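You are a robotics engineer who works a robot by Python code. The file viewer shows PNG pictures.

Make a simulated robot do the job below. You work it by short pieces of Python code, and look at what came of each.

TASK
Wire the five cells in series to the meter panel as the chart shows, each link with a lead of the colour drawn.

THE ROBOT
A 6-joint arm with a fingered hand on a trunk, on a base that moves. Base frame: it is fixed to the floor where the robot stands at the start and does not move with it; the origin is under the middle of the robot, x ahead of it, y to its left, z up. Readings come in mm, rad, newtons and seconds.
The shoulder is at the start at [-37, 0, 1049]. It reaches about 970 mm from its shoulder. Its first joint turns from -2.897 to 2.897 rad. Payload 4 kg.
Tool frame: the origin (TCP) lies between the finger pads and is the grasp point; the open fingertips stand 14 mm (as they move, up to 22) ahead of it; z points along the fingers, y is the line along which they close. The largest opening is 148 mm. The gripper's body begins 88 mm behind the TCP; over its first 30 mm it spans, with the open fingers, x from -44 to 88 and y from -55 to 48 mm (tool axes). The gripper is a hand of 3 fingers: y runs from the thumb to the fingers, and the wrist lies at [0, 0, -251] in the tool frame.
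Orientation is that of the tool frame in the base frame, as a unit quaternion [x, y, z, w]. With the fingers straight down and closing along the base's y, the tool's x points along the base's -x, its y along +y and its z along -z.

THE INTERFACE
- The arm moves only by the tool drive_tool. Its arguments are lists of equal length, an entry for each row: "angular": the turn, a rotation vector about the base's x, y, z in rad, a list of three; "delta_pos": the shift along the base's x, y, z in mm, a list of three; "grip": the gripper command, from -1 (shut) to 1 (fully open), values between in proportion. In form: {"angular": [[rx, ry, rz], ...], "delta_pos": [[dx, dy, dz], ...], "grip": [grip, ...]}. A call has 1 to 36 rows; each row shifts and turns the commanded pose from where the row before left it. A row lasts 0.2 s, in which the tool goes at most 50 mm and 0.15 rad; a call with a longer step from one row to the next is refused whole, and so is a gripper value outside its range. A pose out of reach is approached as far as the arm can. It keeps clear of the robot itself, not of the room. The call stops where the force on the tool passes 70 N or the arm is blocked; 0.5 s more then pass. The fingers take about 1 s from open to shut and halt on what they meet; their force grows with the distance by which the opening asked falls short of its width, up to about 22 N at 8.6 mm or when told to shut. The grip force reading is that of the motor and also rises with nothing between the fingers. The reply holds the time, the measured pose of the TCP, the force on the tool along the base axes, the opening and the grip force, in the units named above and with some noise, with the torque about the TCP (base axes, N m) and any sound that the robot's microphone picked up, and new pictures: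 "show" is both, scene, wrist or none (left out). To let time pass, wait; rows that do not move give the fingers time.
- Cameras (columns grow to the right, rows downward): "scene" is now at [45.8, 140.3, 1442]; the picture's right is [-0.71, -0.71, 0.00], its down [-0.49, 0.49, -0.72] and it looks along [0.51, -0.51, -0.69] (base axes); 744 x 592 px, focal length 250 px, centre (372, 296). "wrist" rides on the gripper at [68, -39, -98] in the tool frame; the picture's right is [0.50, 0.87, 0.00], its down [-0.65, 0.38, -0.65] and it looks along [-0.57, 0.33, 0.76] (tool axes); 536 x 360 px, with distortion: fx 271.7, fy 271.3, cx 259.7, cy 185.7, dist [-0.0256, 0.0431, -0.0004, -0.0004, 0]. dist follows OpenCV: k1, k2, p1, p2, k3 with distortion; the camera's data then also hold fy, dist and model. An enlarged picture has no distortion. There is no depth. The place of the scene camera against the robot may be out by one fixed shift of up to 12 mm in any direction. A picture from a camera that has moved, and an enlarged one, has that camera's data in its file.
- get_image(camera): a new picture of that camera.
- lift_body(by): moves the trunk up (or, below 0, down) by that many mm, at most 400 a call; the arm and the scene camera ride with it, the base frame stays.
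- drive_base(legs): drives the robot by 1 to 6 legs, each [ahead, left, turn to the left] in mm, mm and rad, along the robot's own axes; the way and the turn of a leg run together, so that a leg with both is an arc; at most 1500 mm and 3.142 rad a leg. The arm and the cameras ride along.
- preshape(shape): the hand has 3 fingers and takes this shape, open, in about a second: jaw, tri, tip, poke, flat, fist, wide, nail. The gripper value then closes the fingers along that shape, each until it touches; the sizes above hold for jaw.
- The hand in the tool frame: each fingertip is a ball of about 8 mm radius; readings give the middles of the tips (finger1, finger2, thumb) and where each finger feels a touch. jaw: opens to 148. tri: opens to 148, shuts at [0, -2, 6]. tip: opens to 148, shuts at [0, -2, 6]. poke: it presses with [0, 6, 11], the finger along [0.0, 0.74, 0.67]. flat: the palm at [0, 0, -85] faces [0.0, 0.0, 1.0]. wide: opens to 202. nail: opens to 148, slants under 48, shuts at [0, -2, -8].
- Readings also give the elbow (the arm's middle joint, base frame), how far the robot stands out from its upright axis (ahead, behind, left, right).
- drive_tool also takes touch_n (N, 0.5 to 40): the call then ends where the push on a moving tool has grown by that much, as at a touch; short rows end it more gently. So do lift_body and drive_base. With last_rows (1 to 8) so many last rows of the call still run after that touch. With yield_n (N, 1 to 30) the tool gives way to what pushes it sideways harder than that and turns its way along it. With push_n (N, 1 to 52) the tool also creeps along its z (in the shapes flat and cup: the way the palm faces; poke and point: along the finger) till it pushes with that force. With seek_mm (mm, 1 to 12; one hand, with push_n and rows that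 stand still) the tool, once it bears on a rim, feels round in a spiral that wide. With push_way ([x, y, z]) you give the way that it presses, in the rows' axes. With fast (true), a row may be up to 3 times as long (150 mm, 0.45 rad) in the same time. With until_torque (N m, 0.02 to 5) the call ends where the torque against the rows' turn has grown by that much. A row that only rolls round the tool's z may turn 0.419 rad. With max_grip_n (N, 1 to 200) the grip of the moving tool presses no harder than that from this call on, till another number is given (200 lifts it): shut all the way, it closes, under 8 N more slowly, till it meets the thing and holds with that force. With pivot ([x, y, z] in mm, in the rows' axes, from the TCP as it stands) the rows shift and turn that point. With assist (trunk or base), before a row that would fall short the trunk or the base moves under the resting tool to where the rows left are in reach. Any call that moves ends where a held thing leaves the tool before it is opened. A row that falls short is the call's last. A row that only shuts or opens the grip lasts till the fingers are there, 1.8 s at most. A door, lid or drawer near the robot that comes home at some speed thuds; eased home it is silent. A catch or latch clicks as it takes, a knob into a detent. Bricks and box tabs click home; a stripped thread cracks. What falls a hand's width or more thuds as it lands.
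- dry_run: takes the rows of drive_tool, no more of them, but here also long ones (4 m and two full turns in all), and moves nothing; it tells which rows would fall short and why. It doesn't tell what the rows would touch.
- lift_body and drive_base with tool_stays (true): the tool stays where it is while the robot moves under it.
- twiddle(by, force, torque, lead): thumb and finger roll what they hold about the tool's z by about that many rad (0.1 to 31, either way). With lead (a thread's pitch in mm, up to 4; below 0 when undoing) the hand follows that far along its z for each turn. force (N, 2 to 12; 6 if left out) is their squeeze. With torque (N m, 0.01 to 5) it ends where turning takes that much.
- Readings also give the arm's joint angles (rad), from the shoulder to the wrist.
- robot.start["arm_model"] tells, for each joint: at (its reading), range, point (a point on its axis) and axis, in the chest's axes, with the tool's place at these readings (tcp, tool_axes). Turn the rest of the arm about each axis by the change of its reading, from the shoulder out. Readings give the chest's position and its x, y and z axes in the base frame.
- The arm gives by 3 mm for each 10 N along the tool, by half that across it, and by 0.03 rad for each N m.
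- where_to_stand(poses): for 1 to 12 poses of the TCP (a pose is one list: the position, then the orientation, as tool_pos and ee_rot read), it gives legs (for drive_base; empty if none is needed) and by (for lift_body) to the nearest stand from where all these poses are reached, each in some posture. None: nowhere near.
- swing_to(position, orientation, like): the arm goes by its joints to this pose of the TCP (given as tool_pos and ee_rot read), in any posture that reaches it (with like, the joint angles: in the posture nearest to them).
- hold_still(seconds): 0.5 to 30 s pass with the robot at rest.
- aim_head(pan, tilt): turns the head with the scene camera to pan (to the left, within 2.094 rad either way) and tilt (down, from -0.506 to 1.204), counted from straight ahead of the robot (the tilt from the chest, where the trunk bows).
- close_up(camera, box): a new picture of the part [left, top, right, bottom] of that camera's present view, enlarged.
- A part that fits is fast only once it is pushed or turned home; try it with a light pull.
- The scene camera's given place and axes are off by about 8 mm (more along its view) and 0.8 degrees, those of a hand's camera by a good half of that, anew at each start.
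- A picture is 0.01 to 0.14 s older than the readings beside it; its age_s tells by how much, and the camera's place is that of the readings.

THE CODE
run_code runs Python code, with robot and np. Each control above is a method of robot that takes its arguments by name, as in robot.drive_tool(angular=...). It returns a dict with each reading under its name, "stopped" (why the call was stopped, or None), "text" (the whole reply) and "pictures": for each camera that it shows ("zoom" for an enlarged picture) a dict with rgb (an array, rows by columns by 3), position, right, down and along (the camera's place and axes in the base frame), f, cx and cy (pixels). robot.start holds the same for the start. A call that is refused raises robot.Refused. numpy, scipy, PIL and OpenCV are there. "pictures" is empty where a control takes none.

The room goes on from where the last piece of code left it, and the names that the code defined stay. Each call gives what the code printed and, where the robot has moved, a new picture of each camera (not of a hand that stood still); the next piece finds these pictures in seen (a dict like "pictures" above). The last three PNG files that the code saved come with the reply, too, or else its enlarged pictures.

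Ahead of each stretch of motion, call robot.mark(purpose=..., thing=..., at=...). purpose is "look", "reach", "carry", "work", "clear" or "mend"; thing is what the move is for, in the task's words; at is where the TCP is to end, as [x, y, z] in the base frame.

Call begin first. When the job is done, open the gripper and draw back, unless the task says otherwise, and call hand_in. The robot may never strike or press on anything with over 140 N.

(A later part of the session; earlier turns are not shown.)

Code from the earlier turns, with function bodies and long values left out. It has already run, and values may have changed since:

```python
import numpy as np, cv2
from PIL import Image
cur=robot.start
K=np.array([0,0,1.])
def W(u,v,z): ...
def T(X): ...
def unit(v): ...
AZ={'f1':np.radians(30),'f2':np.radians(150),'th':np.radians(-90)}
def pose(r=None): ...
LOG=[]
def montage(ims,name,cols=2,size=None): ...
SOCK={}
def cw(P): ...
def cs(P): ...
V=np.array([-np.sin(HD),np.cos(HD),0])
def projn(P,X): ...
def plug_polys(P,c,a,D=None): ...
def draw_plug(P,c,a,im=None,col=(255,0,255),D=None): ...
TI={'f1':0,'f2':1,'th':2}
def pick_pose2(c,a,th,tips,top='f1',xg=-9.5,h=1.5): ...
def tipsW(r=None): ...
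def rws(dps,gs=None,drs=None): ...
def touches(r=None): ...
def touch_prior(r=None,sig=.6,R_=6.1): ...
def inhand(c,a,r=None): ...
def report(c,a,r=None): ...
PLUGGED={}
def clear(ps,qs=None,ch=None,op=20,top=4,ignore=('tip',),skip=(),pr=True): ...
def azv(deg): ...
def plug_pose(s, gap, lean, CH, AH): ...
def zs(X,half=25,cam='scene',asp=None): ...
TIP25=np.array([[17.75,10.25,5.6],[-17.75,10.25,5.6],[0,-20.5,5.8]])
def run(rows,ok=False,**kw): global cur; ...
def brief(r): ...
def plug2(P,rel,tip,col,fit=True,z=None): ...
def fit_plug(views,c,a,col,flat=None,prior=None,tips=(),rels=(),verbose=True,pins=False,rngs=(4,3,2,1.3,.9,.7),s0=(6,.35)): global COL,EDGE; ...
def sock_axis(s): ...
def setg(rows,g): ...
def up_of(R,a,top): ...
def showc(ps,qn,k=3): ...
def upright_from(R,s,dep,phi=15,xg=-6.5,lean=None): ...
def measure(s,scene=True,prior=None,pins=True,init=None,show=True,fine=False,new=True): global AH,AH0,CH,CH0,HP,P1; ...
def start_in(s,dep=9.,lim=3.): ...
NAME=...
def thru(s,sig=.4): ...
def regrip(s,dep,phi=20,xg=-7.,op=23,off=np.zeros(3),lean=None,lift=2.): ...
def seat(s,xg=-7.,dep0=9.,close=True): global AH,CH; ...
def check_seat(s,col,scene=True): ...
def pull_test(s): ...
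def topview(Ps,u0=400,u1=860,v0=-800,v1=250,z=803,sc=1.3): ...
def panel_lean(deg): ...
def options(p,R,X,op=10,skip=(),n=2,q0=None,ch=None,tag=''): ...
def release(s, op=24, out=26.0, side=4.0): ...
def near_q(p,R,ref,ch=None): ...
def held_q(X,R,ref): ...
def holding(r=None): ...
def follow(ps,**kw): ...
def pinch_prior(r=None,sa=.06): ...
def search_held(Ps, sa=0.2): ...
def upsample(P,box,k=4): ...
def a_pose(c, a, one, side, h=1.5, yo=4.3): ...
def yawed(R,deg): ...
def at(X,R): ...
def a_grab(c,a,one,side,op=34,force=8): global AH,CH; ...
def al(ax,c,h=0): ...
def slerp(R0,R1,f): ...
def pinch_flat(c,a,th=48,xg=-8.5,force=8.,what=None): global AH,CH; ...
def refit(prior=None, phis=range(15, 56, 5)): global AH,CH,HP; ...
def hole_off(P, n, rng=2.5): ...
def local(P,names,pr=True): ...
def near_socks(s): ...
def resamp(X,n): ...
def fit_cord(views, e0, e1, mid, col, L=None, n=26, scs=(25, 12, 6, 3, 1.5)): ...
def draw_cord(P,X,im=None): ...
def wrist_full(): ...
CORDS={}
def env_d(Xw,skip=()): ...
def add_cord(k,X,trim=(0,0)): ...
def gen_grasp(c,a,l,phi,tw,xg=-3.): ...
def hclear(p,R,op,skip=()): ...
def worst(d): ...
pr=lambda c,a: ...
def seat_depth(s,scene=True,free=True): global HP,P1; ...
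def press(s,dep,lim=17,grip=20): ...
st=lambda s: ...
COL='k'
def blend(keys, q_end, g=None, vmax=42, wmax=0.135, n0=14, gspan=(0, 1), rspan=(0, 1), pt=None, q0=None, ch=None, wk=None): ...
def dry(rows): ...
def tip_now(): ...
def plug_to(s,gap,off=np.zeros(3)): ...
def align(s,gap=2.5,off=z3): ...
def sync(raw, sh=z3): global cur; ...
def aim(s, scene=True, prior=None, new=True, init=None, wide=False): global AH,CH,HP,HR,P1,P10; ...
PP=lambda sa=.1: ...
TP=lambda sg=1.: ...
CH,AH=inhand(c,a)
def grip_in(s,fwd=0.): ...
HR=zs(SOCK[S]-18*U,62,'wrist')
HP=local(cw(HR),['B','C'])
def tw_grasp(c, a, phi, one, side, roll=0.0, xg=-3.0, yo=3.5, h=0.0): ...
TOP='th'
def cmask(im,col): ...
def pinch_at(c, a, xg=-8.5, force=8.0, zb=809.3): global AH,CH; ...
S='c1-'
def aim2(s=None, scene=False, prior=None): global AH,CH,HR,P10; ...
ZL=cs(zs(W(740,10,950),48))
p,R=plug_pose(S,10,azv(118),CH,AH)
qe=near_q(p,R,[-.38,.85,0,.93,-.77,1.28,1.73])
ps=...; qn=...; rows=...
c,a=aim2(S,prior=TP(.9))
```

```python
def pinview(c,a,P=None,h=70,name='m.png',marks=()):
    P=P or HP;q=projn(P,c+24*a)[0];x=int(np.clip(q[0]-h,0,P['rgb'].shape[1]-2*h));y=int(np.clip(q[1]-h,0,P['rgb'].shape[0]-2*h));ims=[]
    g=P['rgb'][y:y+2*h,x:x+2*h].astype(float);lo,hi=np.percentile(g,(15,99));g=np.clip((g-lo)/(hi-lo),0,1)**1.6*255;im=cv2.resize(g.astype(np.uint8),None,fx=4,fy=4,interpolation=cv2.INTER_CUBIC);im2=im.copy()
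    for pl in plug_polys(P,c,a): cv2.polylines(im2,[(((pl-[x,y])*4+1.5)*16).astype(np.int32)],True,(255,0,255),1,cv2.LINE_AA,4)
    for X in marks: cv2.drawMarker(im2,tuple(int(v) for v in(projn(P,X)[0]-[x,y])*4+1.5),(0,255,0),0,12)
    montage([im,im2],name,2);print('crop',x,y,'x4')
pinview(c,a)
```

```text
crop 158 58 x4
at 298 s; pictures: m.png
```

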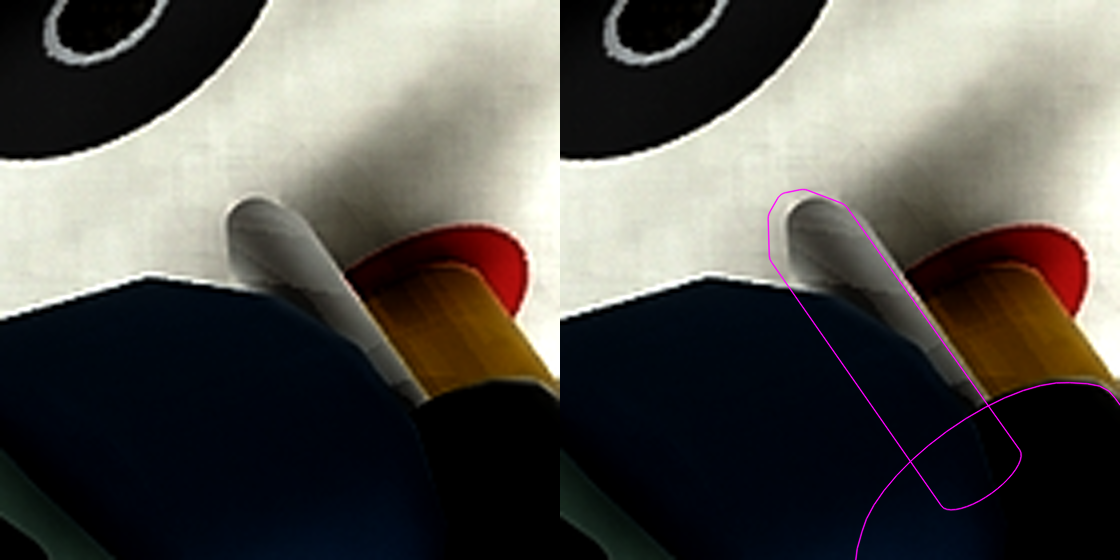

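```python
def retip(c,a,dx,dy,s=None,prior=None,views=None):
    global CH,AH
    q=projn(HP,c+28.7*a)[0]+np.array([dx,dy]);c,a=fit_plug(views or [HP],c,a,COL,prior=prior() if prior else None,tips=[(0,q)],rngs=(1.5,1.2,1.,.8,.7),s0=(1.5,.1));report(c,a);CH,AH=inhand(c,a)
    if s: print('tip - socket',T(c+29*a-SOCK[s]),'tilt %.1f'%np.degrees(np.arccos(a@sock_axis(s))))
    return c,a
def both(sg=.9,sa=.06):
    def mk():
        f=touch_prior(sig=sg);p,R=pose();i=TI[TOP];tw=tipsW();sx=unit(tw[(i+1)%3]-tw[(i+2)%3]);m=(tw[(i+1)%3]+tw[(i+2)%3])/2
        return lambda c,a:np.r_[f(c,a),a@sx/sa,(c+((m-c)@a)*a-m)@sx/.6]
    return mk
c,a=retip(c,a,3.2,2.8,S,both())
align(S,3.);c,a=aim(S,scene=False,prior=both());pinview(c,a,marks=[SOCK[S]],name='s1.png')
```

```text
fit c [728.3 156.1 941.2] a [-0.008  0.013 -1.   ] n [44] cost 5.9 tipsd 0.58 pins 
in hand c [-0.    2.52  5.29] a [ 0.05 -0.63  0.77] phi 39.5 az -86
    touch x -2.6 r 7.6 ang -91
    touch x -4.0 r 6.4 ang 106
    touch x 8.5 r 6.4 ang -3
tip - socket [-0.3  0.1 12.3] tilt 0.9
t 298.6 | uvz [726.4 161.2 933.3] F [ 0.  -0.1 -0.6] w 18.8 gf 8.4 q [-0.38, 0.86, 0.0, 0.89, -0.78, 1.32, 1.74] 
    stops so far 1
   holes [('c1-', [-0.58, -1.26], np.float64(1.31))]
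fit c [727.9 156.5 931.4] a [ 0.003 -0.02  -1.   ] n [43] cost 4.8 tipsd 1.16 pins [None]
in hand c [0.1  2.38 5.28] a [ 0.04 -0.61  0.79] phi 37.9 az -87
    touch x -2.7 r 7.1 ang -90
    touch x -3.7 r 6.0 ang 111
    touch x 9.8 r 6.1 ang 7
tip - socket [-0.4 -0.4  2.6] tilt 1.2 hand vs reading [-1.2 -0.3  0.7]
crop 157 57 x4
at 299 s; pictures: scene, wrist, m.png, s1.png
```

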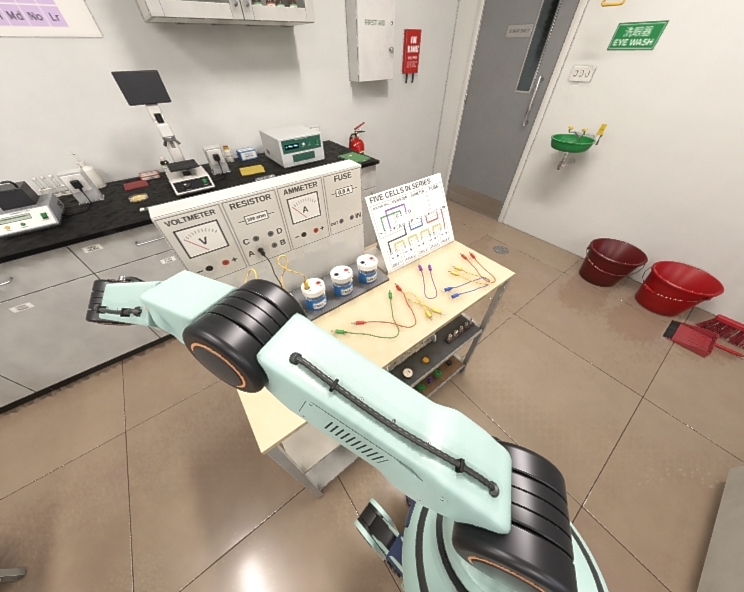

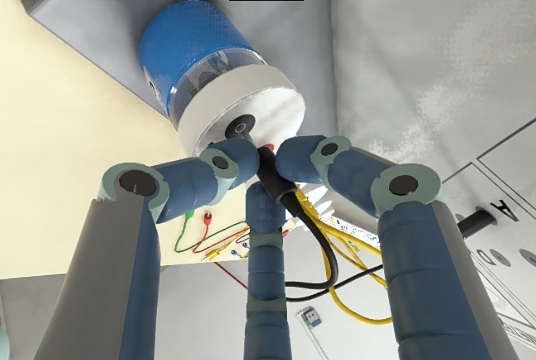

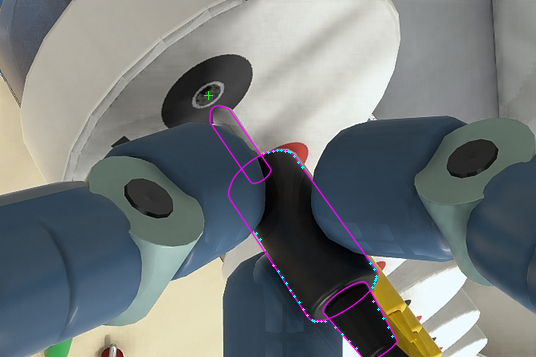

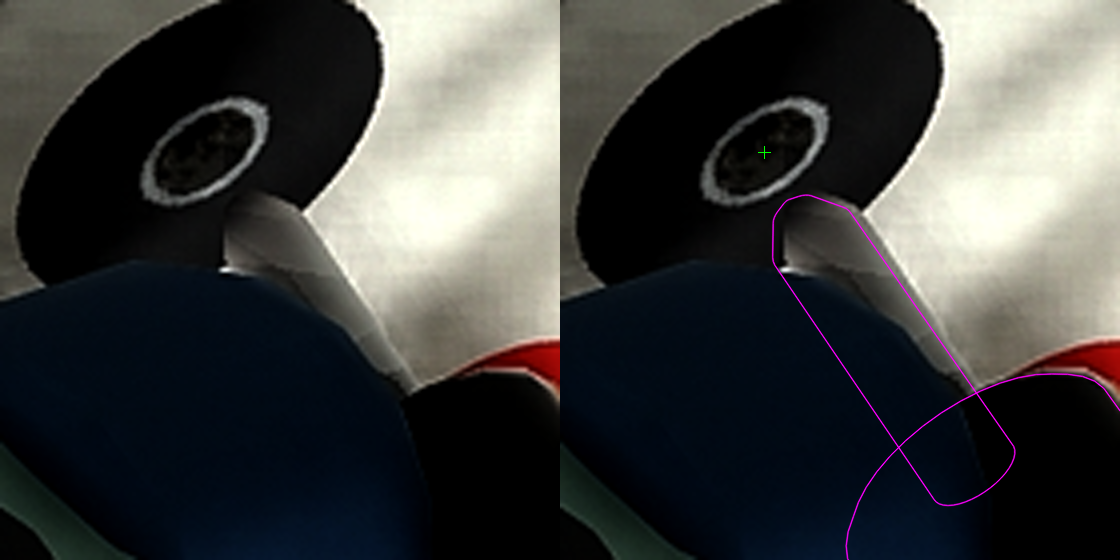

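```python
c,a=retip(c,a,2.4,-.8,S,both())
def in_socket(s,d0,prior=None,show=True):
    global HR,HP,CH,AH
    ax=sock_axis(s);robot.get_image(camera='wrist');HR=zs(SOCK[s]-16*ax,62,'wrist');HP=local(cw(HR),near_socks(s),pr=False)
    if HP['position'] is cw(HR)['position'] or np.allclose(HP['position'],cw(HR)['position']):
        for n in sorted([n for n in SOCK if n not in PLUGGED and n!=s],key=lambda n:np.linalg.norm(SOCK[n]-SOCK[s]))[:3]:
            Q=cw(zs(SOCK[n],34,'wrist'));r=hole_off(Q,n)
            if r and r[1]>.8: HP=dict(HP);HP['position']=HP['position']-r[0][0]*HP['right']-r[0][1]*HP['down'];print('   on',n,r[0].round(1));break
    sync(HR,HP['position']-cw(HR)['position']);t=thru(s,.4);pr=prior() if prior else (lambda c,a:[0.])
    c,a=fit_plug([HP],SOCK[s]+(d0-29)*ax,ax,COL,prior=lambda c,a:np.r_[t(c,a),pr(c,a),np.cross(a,ax)/.12],rngs=(4,3,2,1.5,1.2,1.,.8),s0=(4,.2));report(c,a)
    dep=(c+29*a-SOCK[s])@ax;CH,AH=inhand(c,a);print('depth %.1f tilt %.1f'%(dep,np.degrees(np.arccos(a@ax))))
    if show: montage([cv2.resize(draw_plug(HP,c,a),None,fx=1.4,fy=1.4,interpolation=cv2.INTER_CUBIC)],'m.png',1)
    return c,a,dep
d=start_in(S,dep=10.5,lim=4.);touches()
c,a,dep=in_socket(S,d,TP(1.))
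```

```text
fit c [727.9 156.5 931.4] a [ 0.014 -0.028 -1.   ] n [43] cost 5.2 tipsd 0.54 pins 
in hand c [0.1  2.43 5.32] a [ 0.04 -0.6   0.8 ] phi 37.2 az -86
    touch x -2.6 r 7.1 ang -90
    touch x -3.7 r 6.0 ang 112
    touch x 9.8 r 6.3 ang 8
tip - socket [-0.1 -0.7  2.6] tilt 1.8
t 300.5 | uvz [725.2 163.1 924.3] F [-0.5 -0.1  1. ] w 18.9 gf 7.9 q [-0.38, 0.87, 0.0, 0.89, -0.78, 1.31, 1.76] STOP: stopped in row 6: the force on the tool changed by as much as was asked; the commanded pos
    stops so far 1
tip [-0.   1.4 -7.1]
   tipsW [array([738.6, 163.1, 923.6]), array([719.4, 150.6, 925.8]), array([720.3, 168.9, 915. ])] touchW [array([733.7, 161. , 925.4]), array([724.4, 154.6, 924.7]), array([725.4, 163.1, 913.9])]
fit c [728.  158.2 921.4] a [ 0.014 -0.08  -0.997] n [34] cost 4.8 tipsd 0.55 pins 
in hand c [-0.2   2.97  5.95] a [ 0.01 -0.57  0.82] phi 34.6 az -89
    touch x -4.0 r 6.4 ang -94
    touch x -3.0 r 5.1 ang 102
    touch x 7.2 r 6.6 ang -6
depth 7.3 tilt 4.7
at 301 s; pictures: scene, wrist, m.png
```

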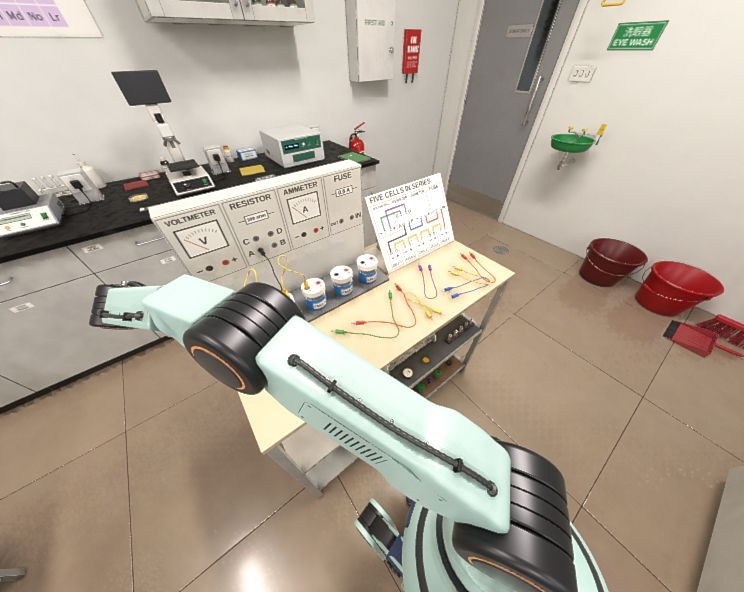

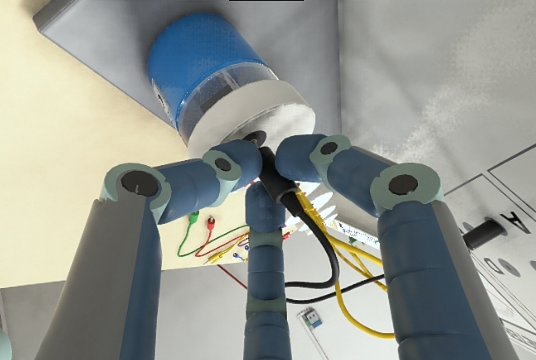

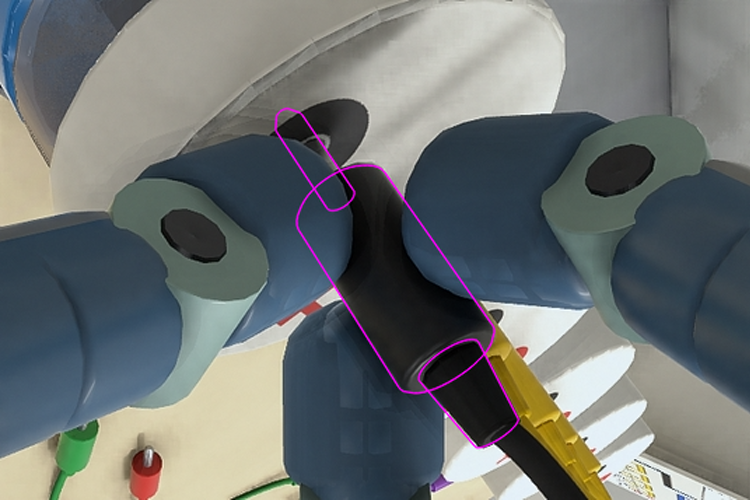

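```python
run(rws([-1.6*K-.8*V,-1.6*K-.7*V]),ok=True);dep=(tip_now()-SOCK[S])@sock_axis(S);print(dep)
rows=regrip(S,min(dep,9.5),phi=18,xg=-7.,op=23,lift=3.)
robot.mark(purpose='work',thing='centred grip on the black plug in cell 1 minus',at=[float(x) for x in pose()[0]+np.sum(rows['delta_pos'],0)])
run(rows,ok=True);touches()
c,a,dep=in_socket(S,9);p,R=pose();print('hand centre - plug',T(p+R@np.array([0,0,5.])-(c-6.5*a)))
```

```text
t 301.4 | uvz [726.6 163.  921.5] F [-0.5  0.6  2.2] w 19.5 gf 8.0 q [-0.38, 0.88, 0.0, 0.88, -0.78, 1.32, 1.75] 
    stops so far 1
9.92931404124522
rows 6 err 0.0000 step 0.09 qend [-0.26  0.85  0.    0.78 -0.37  1.32  1.47] min [-0.38  0.85  0.    0.78 -0.78  1.31  1.47] max [-0.26  0.89  0.    0.88 -0.37  1.32  1.75] min|q6| 1.31
clear [('cell1', (5, 'tip', 0)), ('plug c1+', (9, 'tip', 4)), ('cord y1', (11, 'fin', 4)), ('panel', (61, 'fin', 4))]
t 303.1 | uvz [727.2 155.8 931.3] F [ 0.3 -0.1 -0.5] w 22.8 gf 0.0 q [-0.26, 0.84, 0.0, 0.8, -0.37, 1.31, 1.47] 
    stops so far 1
   tipsW [array([744.8, 155.8, 929.1]), array([719. , 140.2, 930. ]), array([719. , 168.1, 921. ])] touchW []
fit c [728.3 153.7 919.7] a [-0.018  0.131 -0.991] n [42] cost 8.9 tipsd 0.83 pins 
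in hand c [ 0.3  -0.9  11.28] a [ 0.08 -0.42  0.9 ] phi 25.4 az -79
depth 8.8 tilt 7.6
hand centre - plug [-0.8  1.7 -0.2]
at 303 s; pictures: scene, wrist, m.png
```

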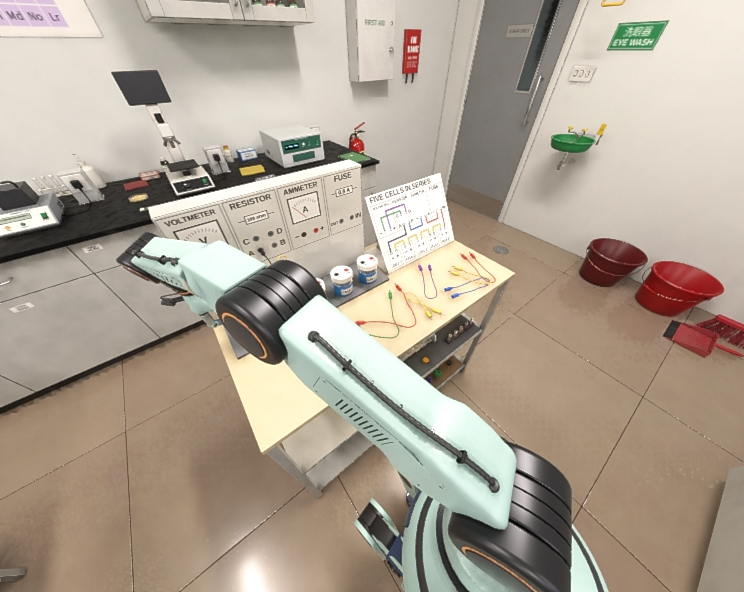

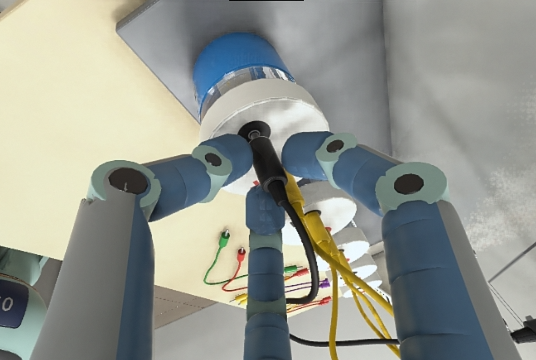

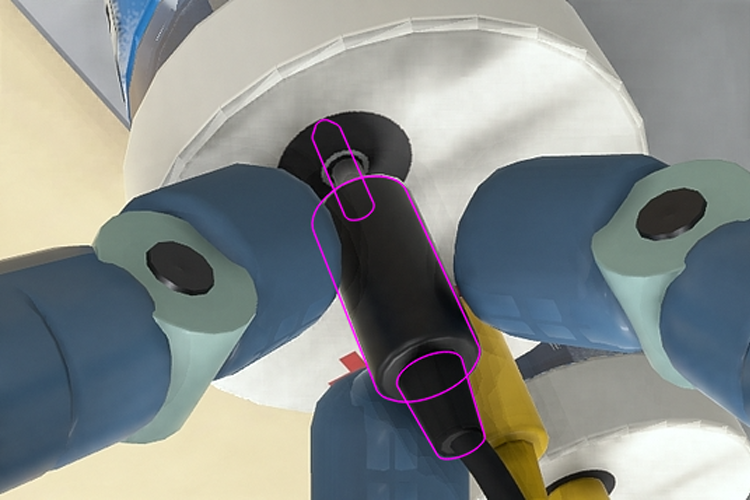

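```python
grip_in(S,2.5);r=press(S,9)
if r.get('heard')=='snap':
    robot.mark(purpose='work',thing='light pull on the plug in '+NAME[S],at=[float(x) for x in pose()[0]+2*K]);pull_test(S)
c,a,dep=in_socket(S,16,TP(1.))
```

```text
centre err [0.8 1.8 0. ]
t 305.2 | uvz [728.4 156.6 928.3] F [-0.5  1.5  0.1] w 18.1 gf 20.0 q [-0.26, 0.85, 0.0, 0.78, -0.37, 1.31, 1.47] 
    stops so far 1
   tipsW [array([740.3, 157.7, 926.8]), array([722.3, 146.5, 927.3]), array([722. , 166.7, 920.9])] touchW [array([735.8, 156.2, 926.4]), array([726.8, 150.9, 926.4]), array([724.4, 162.2, 919.9])]
t 307.0 | uvz [727.7 157.3 917.5] F [ 0.3  0.6 10. ] w 17.8 gf 20.0 q [-0.26, 0.85, 0.0, 0.81, -0.38, 1.28, 1.48] 
    heard snap
    stops so far 1
   tipsW [array([739.4, 157.5, 916. ]), array([723.1, 146.9, 917.2]), array([721.7, 165.9, 911.1])] touchW [array([734.7, 157.5, 915.5]), array([726.1, 150.8, 915.4]), array([724.6, 162.1, 910.1])]
t 307.5 | uvz [727.9 157.3 917.8] F [-0.9  1.4  6. ] w 17.5 gf 20.1 q [-0.26, 0.86, 0.0, 0.8, -0.37, 1.29, 1.48] 
    stops so far 1
t 308.9 | uvz [728.1 157.6 921.1] F [-1.2  0.7 -0.1] w 16.5 gf 20.2 q [-0.26, 0.86, 0.0, 0.79, -0.37, 1.3, 1.47] 
    stops so far 1
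moved by pull 3.3 pull 0.1
fit c [729.6 158.  912.9] a [-0.049 -0.121 -0.991] n [25] cost 4.5 tipsd 1.00 pins 
in hand c [-0.43 -1.52  6.37] a [-0.08 -0.23  0.97] phi 14.4 az -110
    touch x -4.5 r 5.9 ang -126
    touch x -4.4 r 5.4 ang 106
    touch x -0.2 r 6.5 ang -22
depth 15.6 tilt 7.5
at 309 s; pictures: scene, wrist, m.png
```

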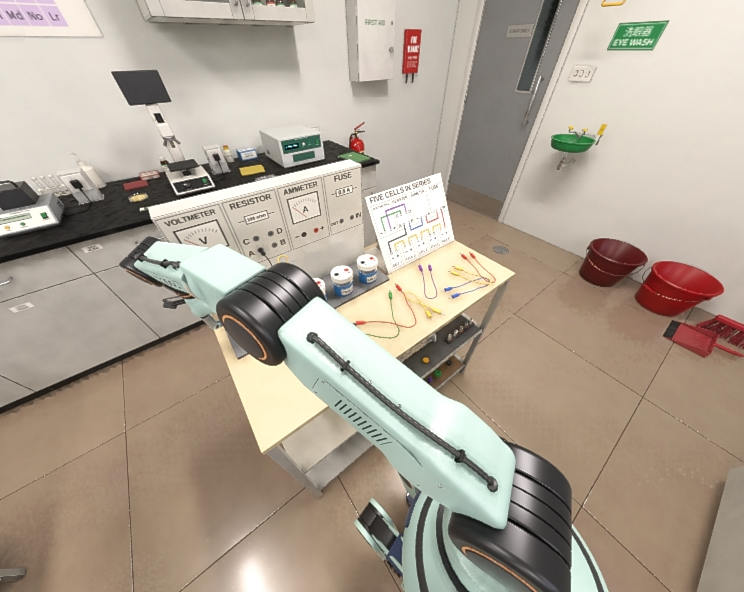

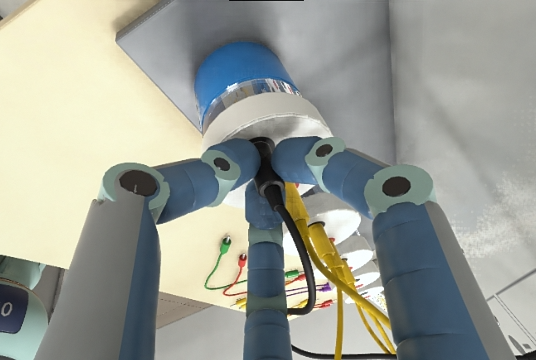

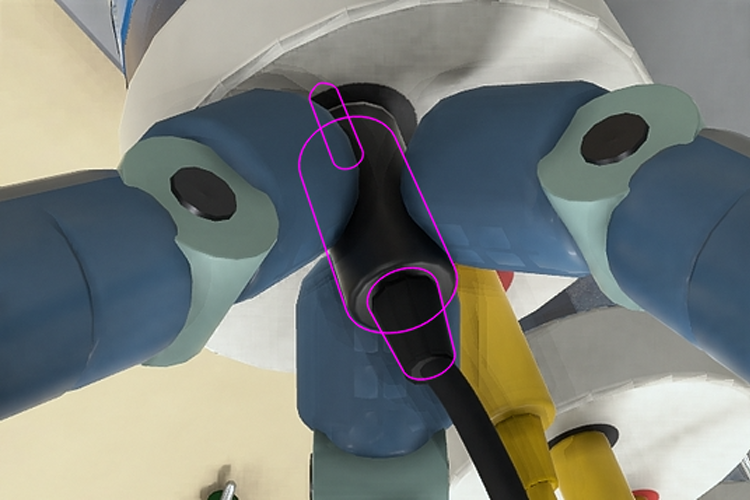

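```python
print(LOG[-1]['force']);PLUGGED['c1-']='k'
z=zs(W(540,-330,805),44);ZT=cs(z);Image.fromarray(topview([ZT],400,700,-480,-60,803,2.6)).save('s2.png')
z=zs(W(560,-600,805),34);ZR=cs(z);Image.fromarray(topview([ZR],400,720,-810,-430,803,2.6)).save('s1.png')
z=zs(W(770,0,980),36);Image.fromarray(cv2.resize(z['rgb'],None,fx=1.2,fy=1.2,interpolation=cv2.INTER_CUBIC)).save('s3.png')
```

```text
[-2.2, 1.1, -1.2]
at 309 s; pictures: s2.png, s1.png, s3.png
```

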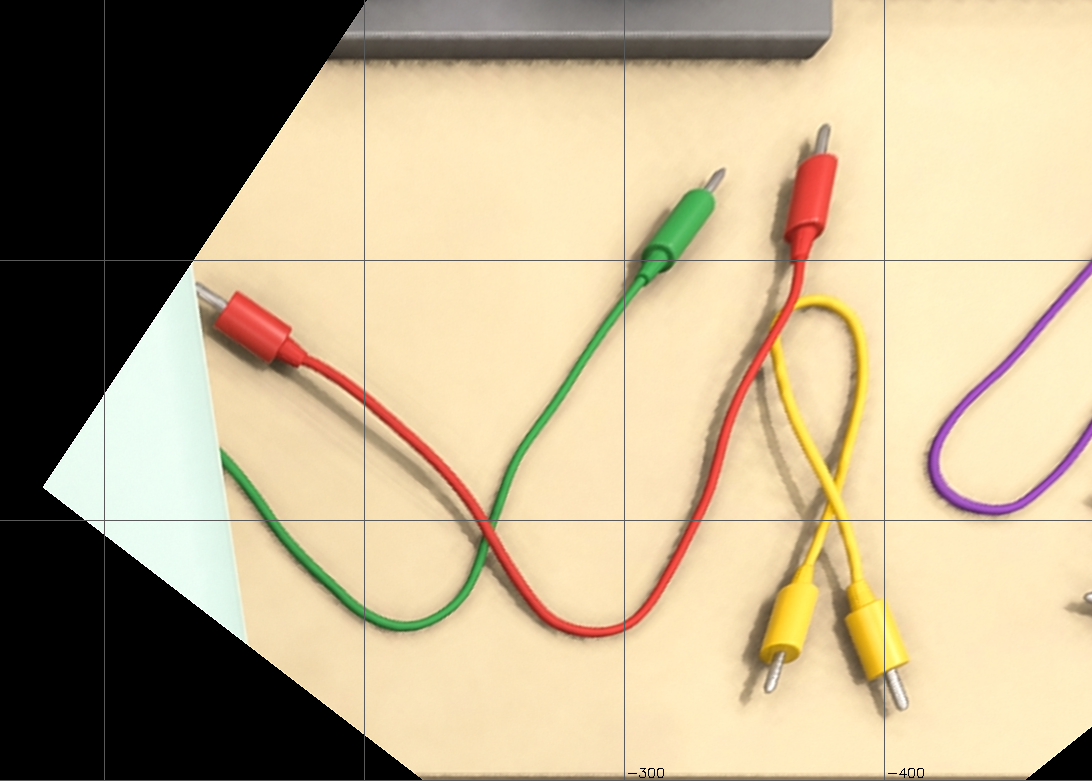

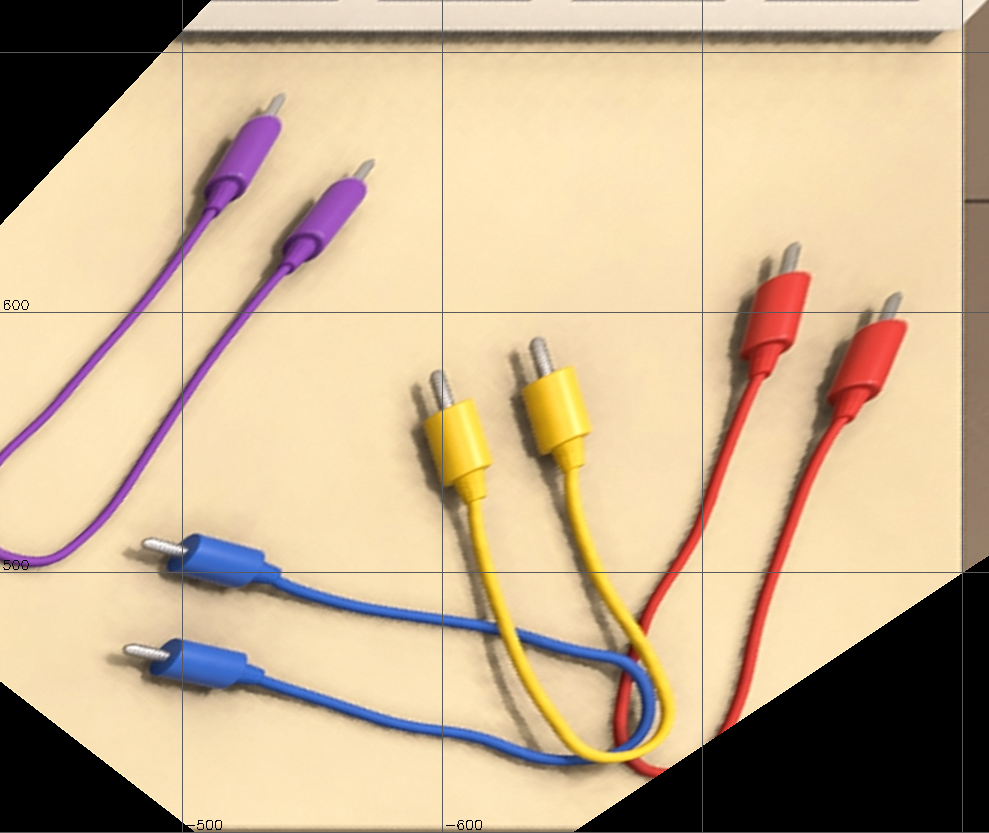

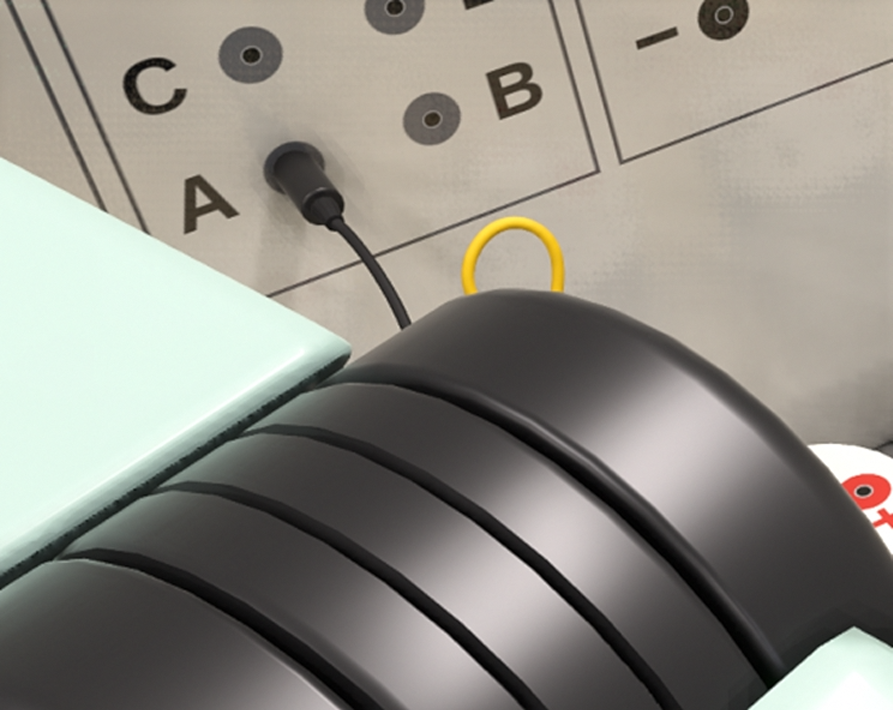

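```python
import inspect
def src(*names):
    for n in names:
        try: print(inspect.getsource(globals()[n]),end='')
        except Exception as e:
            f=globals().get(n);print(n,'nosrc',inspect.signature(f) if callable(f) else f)
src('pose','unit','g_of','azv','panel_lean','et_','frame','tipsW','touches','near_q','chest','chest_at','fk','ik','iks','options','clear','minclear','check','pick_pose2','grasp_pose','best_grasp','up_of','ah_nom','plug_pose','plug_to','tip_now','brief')
```

```text
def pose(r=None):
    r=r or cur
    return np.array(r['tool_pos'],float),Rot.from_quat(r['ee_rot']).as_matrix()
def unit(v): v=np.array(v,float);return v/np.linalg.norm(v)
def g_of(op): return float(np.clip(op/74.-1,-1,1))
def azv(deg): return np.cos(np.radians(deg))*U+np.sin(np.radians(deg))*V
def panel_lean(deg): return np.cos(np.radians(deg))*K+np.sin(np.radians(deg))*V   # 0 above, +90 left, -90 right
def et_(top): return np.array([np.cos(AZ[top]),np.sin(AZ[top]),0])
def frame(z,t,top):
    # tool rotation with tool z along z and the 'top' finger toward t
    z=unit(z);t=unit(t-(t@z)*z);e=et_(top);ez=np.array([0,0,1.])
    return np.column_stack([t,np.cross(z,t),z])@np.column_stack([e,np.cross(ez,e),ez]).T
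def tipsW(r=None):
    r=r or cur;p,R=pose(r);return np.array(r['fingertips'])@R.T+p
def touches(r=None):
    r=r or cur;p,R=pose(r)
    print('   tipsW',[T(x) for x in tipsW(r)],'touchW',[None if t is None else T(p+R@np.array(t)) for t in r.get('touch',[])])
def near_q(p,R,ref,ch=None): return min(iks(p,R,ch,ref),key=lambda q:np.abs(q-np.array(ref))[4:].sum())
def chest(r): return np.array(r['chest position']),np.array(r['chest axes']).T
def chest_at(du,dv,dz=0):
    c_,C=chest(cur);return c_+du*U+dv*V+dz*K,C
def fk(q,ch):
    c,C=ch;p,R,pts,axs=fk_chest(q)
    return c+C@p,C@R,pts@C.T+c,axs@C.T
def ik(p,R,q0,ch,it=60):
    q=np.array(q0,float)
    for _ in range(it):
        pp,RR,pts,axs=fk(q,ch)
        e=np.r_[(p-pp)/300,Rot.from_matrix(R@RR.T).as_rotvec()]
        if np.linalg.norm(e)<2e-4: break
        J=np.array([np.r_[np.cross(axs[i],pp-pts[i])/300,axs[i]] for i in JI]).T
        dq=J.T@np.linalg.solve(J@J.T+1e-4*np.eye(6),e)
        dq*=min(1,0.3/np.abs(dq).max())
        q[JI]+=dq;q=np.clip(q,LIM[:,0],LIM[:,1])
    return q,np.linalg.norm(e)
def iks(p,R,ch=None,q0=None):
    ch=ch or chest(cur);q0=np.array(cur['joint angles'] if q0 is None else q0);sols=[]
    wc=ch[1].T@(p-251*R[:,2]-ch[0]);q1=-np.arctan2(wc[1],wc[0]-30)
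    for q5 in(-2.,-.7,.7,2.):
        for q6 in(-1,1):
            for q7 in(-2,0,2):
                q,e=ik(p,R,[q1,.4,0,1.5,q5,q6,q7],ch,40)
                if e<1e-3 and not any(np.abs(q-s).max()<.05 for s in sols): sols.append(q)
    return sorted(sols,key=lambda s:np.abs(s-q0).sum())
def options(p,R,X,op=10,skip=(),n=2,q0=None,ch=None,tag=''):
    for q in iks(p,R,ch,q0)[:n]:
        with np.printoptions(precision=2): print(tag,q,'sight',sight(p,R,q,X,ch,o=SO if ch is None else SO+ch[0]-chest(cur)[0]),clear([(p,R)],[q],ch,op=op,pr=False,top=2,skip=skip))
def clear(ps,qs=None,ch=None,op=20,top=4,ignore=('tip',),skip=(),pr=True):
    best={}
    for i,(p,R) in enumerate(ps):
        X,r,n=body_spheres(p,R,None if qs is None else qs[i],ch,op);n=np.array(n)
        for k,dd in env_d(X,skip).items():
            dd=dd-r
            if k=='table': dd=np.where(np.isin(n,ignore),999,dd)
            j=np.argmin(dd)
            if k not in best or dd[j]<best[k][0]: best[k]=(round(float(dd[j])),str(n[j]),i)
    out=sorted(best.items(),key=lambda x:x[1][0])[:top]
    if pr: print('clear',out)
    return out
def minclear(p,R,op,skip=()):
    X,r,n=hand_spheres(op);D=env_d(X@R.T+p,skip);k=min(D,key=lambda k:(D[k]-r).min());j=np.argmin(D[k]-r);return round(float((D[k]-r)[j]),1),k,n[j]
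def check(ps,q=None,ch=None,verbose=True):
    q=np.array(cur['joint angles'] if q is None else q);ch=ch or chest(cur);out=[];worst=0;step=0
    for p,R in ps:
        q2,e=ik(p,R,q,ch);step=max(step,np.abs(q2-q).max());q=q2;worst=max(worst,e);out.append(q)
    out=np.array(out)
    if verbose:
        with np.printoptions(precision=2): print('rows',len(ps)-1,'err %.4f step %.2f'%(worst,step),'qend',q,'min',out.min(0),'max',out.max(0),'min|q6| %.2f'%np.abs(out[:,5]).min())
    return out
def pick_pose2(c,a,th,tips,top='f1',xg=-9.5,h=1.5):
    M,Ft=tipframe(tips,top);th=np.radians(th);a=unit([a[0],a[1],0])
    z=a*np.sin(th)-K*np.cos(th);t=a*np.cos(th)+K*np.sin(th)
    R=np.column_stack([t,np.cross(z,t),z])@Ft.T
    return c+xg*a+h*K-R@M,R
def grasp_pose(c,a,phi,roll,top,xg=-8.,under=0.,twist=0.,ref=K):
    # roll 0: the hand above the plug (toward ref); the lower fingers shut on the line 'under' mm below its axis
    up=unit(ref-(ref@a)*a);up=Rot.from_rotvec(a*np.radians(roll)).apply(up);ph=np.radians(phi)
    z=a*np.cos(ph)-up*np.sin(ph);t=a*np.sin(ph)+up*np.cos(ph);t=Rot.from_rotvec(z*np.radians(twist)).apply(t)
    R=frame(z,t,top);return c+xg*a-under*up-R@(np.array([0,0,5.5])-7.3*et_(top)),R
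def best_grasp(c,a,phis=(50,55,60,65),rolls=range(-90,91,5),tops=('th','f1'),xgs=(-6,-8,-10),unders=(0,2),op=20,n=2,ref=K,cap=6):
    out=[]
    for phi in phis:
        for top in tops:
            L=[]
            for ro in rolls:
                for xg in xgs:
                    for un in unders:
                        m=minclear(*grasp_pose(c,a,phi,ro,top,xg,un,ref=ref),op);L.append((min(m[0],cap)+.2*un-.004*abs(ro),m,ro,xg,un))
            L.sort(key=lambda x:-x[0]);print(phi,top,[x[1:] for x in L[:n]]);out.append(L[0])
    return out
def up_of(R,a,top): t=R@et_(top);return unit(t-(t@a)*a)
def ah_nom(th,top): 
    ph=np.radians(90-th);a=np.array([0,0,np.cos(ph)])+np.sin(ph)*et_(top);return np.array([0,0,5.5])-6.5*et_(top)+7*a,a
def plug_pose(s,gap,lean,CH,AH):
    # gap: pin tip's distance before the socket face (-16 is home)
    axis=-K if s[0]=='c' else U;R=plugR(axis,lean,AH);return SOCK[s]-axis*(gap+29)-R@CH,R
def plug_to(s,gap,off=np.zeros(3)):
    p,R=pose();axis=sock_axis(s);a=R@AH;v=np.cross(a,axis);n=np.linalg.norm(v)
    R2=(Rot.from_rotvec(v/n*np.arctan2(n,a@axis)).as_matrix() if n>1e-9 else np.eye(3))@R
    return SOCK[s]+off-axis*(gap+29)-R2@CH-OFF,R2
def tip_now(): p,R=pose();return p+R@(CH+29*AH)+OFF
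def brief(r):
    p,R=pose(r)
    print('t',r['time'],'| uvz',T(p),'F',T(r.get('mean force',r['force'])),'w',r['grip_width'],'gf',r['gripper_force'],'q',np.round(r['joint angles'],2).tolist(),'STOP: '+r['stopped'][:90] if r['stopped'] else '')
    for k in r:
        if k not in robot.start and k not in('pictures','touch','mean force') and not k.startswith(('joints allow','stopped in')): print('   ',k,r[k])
at 309 s; pictures: none, as the robot has not moved
```

```python
full=robot.get_image(camera='scene')['pictures']['scene']
Image.fromarray(full['rgb']).resize((1116,888)).save('a.png')
zr=cs(zs(W(610,-340,805),42))
Image.fromarray(zr['rgb']).save('b.png')
zr2=cs(zs(W(590,-160,805),55))
Image.fromarray(zr2['rgb']).save('c.png')
brief(cur);touches();print(cur['fingertips'],cur['robot x, y, heading'],cur['chest position'],cur['stands out'])
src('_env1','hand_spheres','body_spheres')
print(TIP25,TI,AZ)
```

```text
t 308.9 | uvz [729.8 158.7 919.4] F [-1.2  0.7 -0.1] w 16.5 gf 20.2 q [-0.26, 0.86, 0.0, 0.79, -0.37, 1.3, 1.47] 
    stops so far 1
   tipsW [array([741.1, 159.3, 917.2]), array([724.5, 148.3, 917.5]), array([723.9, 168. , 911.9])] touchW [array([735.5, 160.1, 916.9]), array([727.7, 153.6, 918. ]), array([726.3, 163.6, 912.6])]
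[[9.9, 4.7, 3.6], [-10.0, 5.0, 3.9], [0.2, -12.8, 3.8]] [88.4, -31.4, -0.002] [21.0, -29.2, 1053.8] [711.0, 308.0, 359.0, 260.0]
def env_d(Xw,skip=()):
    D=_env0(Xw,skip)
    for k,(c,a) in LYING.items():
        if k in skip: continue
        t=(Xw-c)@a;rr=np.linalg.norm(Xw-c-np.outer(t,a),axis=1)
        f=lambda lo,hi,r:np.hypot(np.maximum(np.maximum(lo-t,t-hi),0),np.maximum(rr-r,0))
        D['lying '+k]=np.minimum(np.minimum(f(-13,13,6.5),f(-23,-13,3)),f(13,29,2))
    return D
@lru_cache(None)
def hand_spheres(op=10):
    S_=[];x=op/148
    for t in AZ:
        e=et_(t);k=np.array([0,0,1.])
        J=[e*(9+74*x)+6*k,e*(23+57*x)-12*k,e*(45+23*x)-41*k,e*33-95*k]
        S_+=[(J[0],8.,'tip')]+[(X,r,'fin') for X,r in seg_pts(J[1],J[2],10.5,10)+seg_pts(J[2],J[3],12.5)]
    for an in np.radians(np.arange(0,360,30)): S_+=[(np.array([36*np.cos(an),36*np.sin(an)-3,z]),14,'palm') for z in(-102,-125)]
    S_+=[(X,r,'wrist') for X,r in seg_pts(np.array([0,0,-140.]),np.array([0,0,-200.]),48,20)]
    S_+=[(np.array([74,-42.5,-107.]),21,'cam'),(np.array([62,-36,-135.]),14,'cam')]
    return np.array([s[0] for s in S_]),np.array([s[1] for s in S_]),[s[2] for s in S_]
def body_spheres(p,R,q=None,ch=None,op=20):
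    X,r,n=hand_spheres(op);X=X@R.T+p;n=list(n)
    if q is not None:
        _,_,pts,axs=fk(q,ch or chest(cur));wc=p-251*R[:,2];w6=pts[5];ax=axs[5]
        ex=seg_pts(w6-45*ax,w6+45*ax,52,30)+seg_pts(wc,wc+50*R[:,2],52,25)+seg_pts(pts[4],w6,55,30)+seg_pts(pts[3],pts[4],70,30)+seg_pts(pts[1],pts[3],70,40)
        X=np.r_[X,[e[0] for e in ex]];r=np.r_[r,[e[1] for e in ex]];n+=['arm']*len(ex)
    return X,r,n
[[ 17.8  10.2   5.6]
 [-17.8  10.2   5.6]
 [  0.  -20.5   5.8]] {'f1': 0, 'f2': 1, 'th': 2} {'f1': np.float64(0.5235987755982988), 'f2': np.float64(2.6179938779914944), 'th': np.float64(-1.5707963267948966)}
at 309 s; pictures: a.png, b.png, c.png
```

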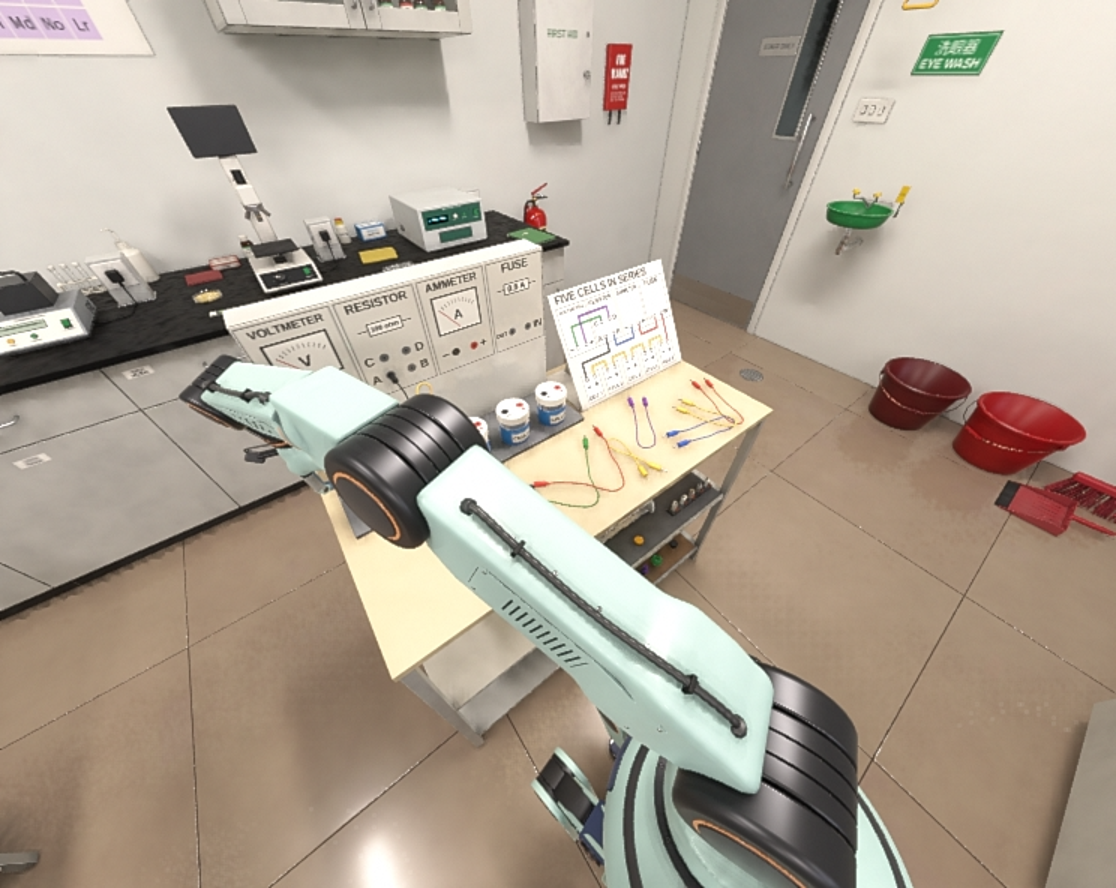

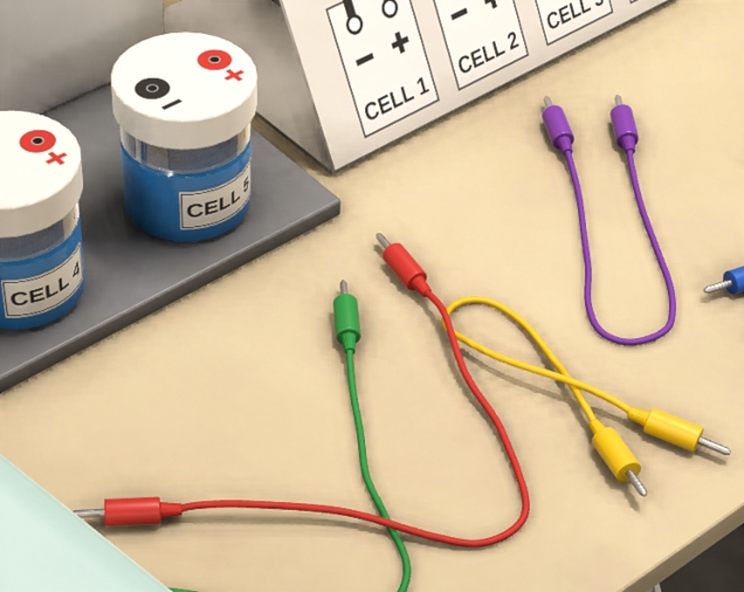

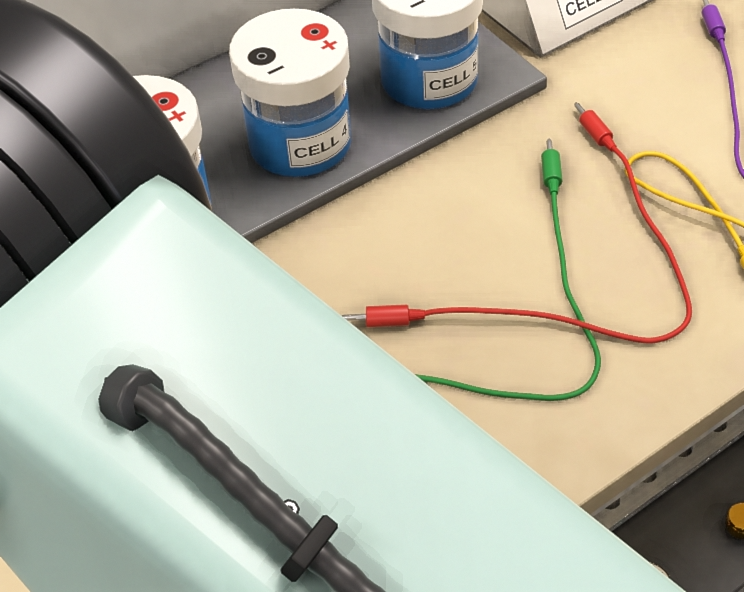

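```python
cR,aR=plug2(zr,(430,294),(378,235),'r')
cR2,aR2=plug2(zr2,(424,314),(342,319),'r')
cG,aG=plug2(zr,(350,352),(343,280),'g')
LYING={'GR':(cG,aG)}
pp,Rp=pick_pose2(cR,aR,48,TIP25,TOP,xg=-8.5)
options(pp+30*K,Rp,cR,op=25,n=4,tag='pick')
print(worst({k:v for k,v in hclear(pp,Rp,25).items() if k!='table'}))
CHn=Rp.T@(cR-pp+4*K*0);AHn=Rp.T@aR;print(CHn,AHn,CH,AH)
for az in(-170,-150,-135,-120,180,150,120,90):
    p1,R1=plug_pose('c5+',10,azv(az),CHn,AHn);options(p1,R1,SOCK['c5+'],op=10,n=2,tag=str(az))
Image.fromarray(cw(robot.close_up(camera='wrist',box=[0,0,536,360])['pictures']['zoom'])['rgb']).save('a.png')
```

```text
plug [ 620.6 -368.9  806.5] az -11 len 53
plug [ 571.8 -155.6  806.5] az 55 len 50
plug [ 608.6 -317.8  806.5] az -36 len 54
pick [0.81 0.62 0.   1.87 2.13 0.53 0.71] sight (-7, 'fin') [('lying GR', (25, 'tip', 0)), ('table', (35, 'fin', 0))]
pick [ 0.81  0.62  0.    1.87 -1.01 -0.53 -2.43] sight (-7, 'fin') [('lying GR', (25, 'tip', 0)), ('table', (35, 'fin', 0))]
(4.3, 'lying GR')
[ 0.   5.7 13. ] [ 0.  -0.7  0.7] [-0.4 -1.5  6.4] [-0.1 -0.2  1. ]
-170 [ 0.74  0.64  0.    1.37 -2.09 -0.69  1.65] sight (13, 'cam') [('cell5', (23, 'tip', 0)), ('chart', (47, 'fin', 0))]
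-170 [ 0.74  0.64  0.    1.37  1.05  0.69 -1.49] sight (13, 'cam') [('cell5', (23, 'tip', 0)), ('chart', (47, 'fin', 0))]
-150 [ 0.8   0.8   0.    1.09 -2.18 -1.04  1.5 ] sight (19, 'tip') [('cell5', (23, 'tip', 0)), ('chart', (33, 'fin', 0))]
-150 [ 0.8   0.8   0.    1.09  0.96  1.04 -1.64] sight (19, 'tip') [('cell5', (23, 'tip', 0)), ('chart', (33, 'fin', 0))]
-135 [ 0.82  0.98  0.    0.72  0.88  1.34 -1.69] sight (20, 'tip') [('cell5', (23, 'tip', 0)), ('chart', (25, 'fin', 0))]
-135 [ 0.82  0.98  0.    0.72 -2.26 -1.34  1.45] sight (20, 'tip') [('cell5', (23, 'tip', 0)), ('chart', (25, 'fin', 0))]
180 [ 0.7   0.59  0.    1.47 -2.08 -0.53  1.78] sight (-11, 'cam') [('cell5', (23, 'tip', 0)), ('chart', (52, 'fin', 0))]
180 [ 0.7   0.59  0.    1.47  1.07  0.53 -1.37] sight (-11, 'cam') [('cell5', (23, 'tip', 0)), ('chart', (52, 'fin', 0))]
150 [ 0.54  0.53  0.    1.55 -0.07  0.19  0.22] sight (-5, 'fin') [('cell5', (23, 'tip', 0)), ('chart', (63, 'tip', 0))]
120 [ 0.39  0.62  0.    1.35 -0.81  0.62  1.39] sight (-18, 'arm') [('cell5', (23, 'tip', 0)), ('cell4', (46, 'fin', 0))]
120 [ 0.39  0.62  0.    1.35  2.34 -0.62 -1.75] sight (-18, 'arm') [('cell5', (23, 'tip', 0)), ('cell4', (46, 'fin', 0))]
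90 [ 0.32  0.89  0.    0.82 -0.71  1.21  1.63] sight (-66, 'arm') [('panel', (20, 'cam', 0)), ('cell5', (23, 'tip', 0))]
90 [ 0.32  0.89  0.    0.82  2.43 -1.21 -1.51] sight (-66, 'arm') [('panel', (20, 'cam', 0)), ('cell5', (23, 'tip', 0))]
at 309 s; pictures: a.png
```

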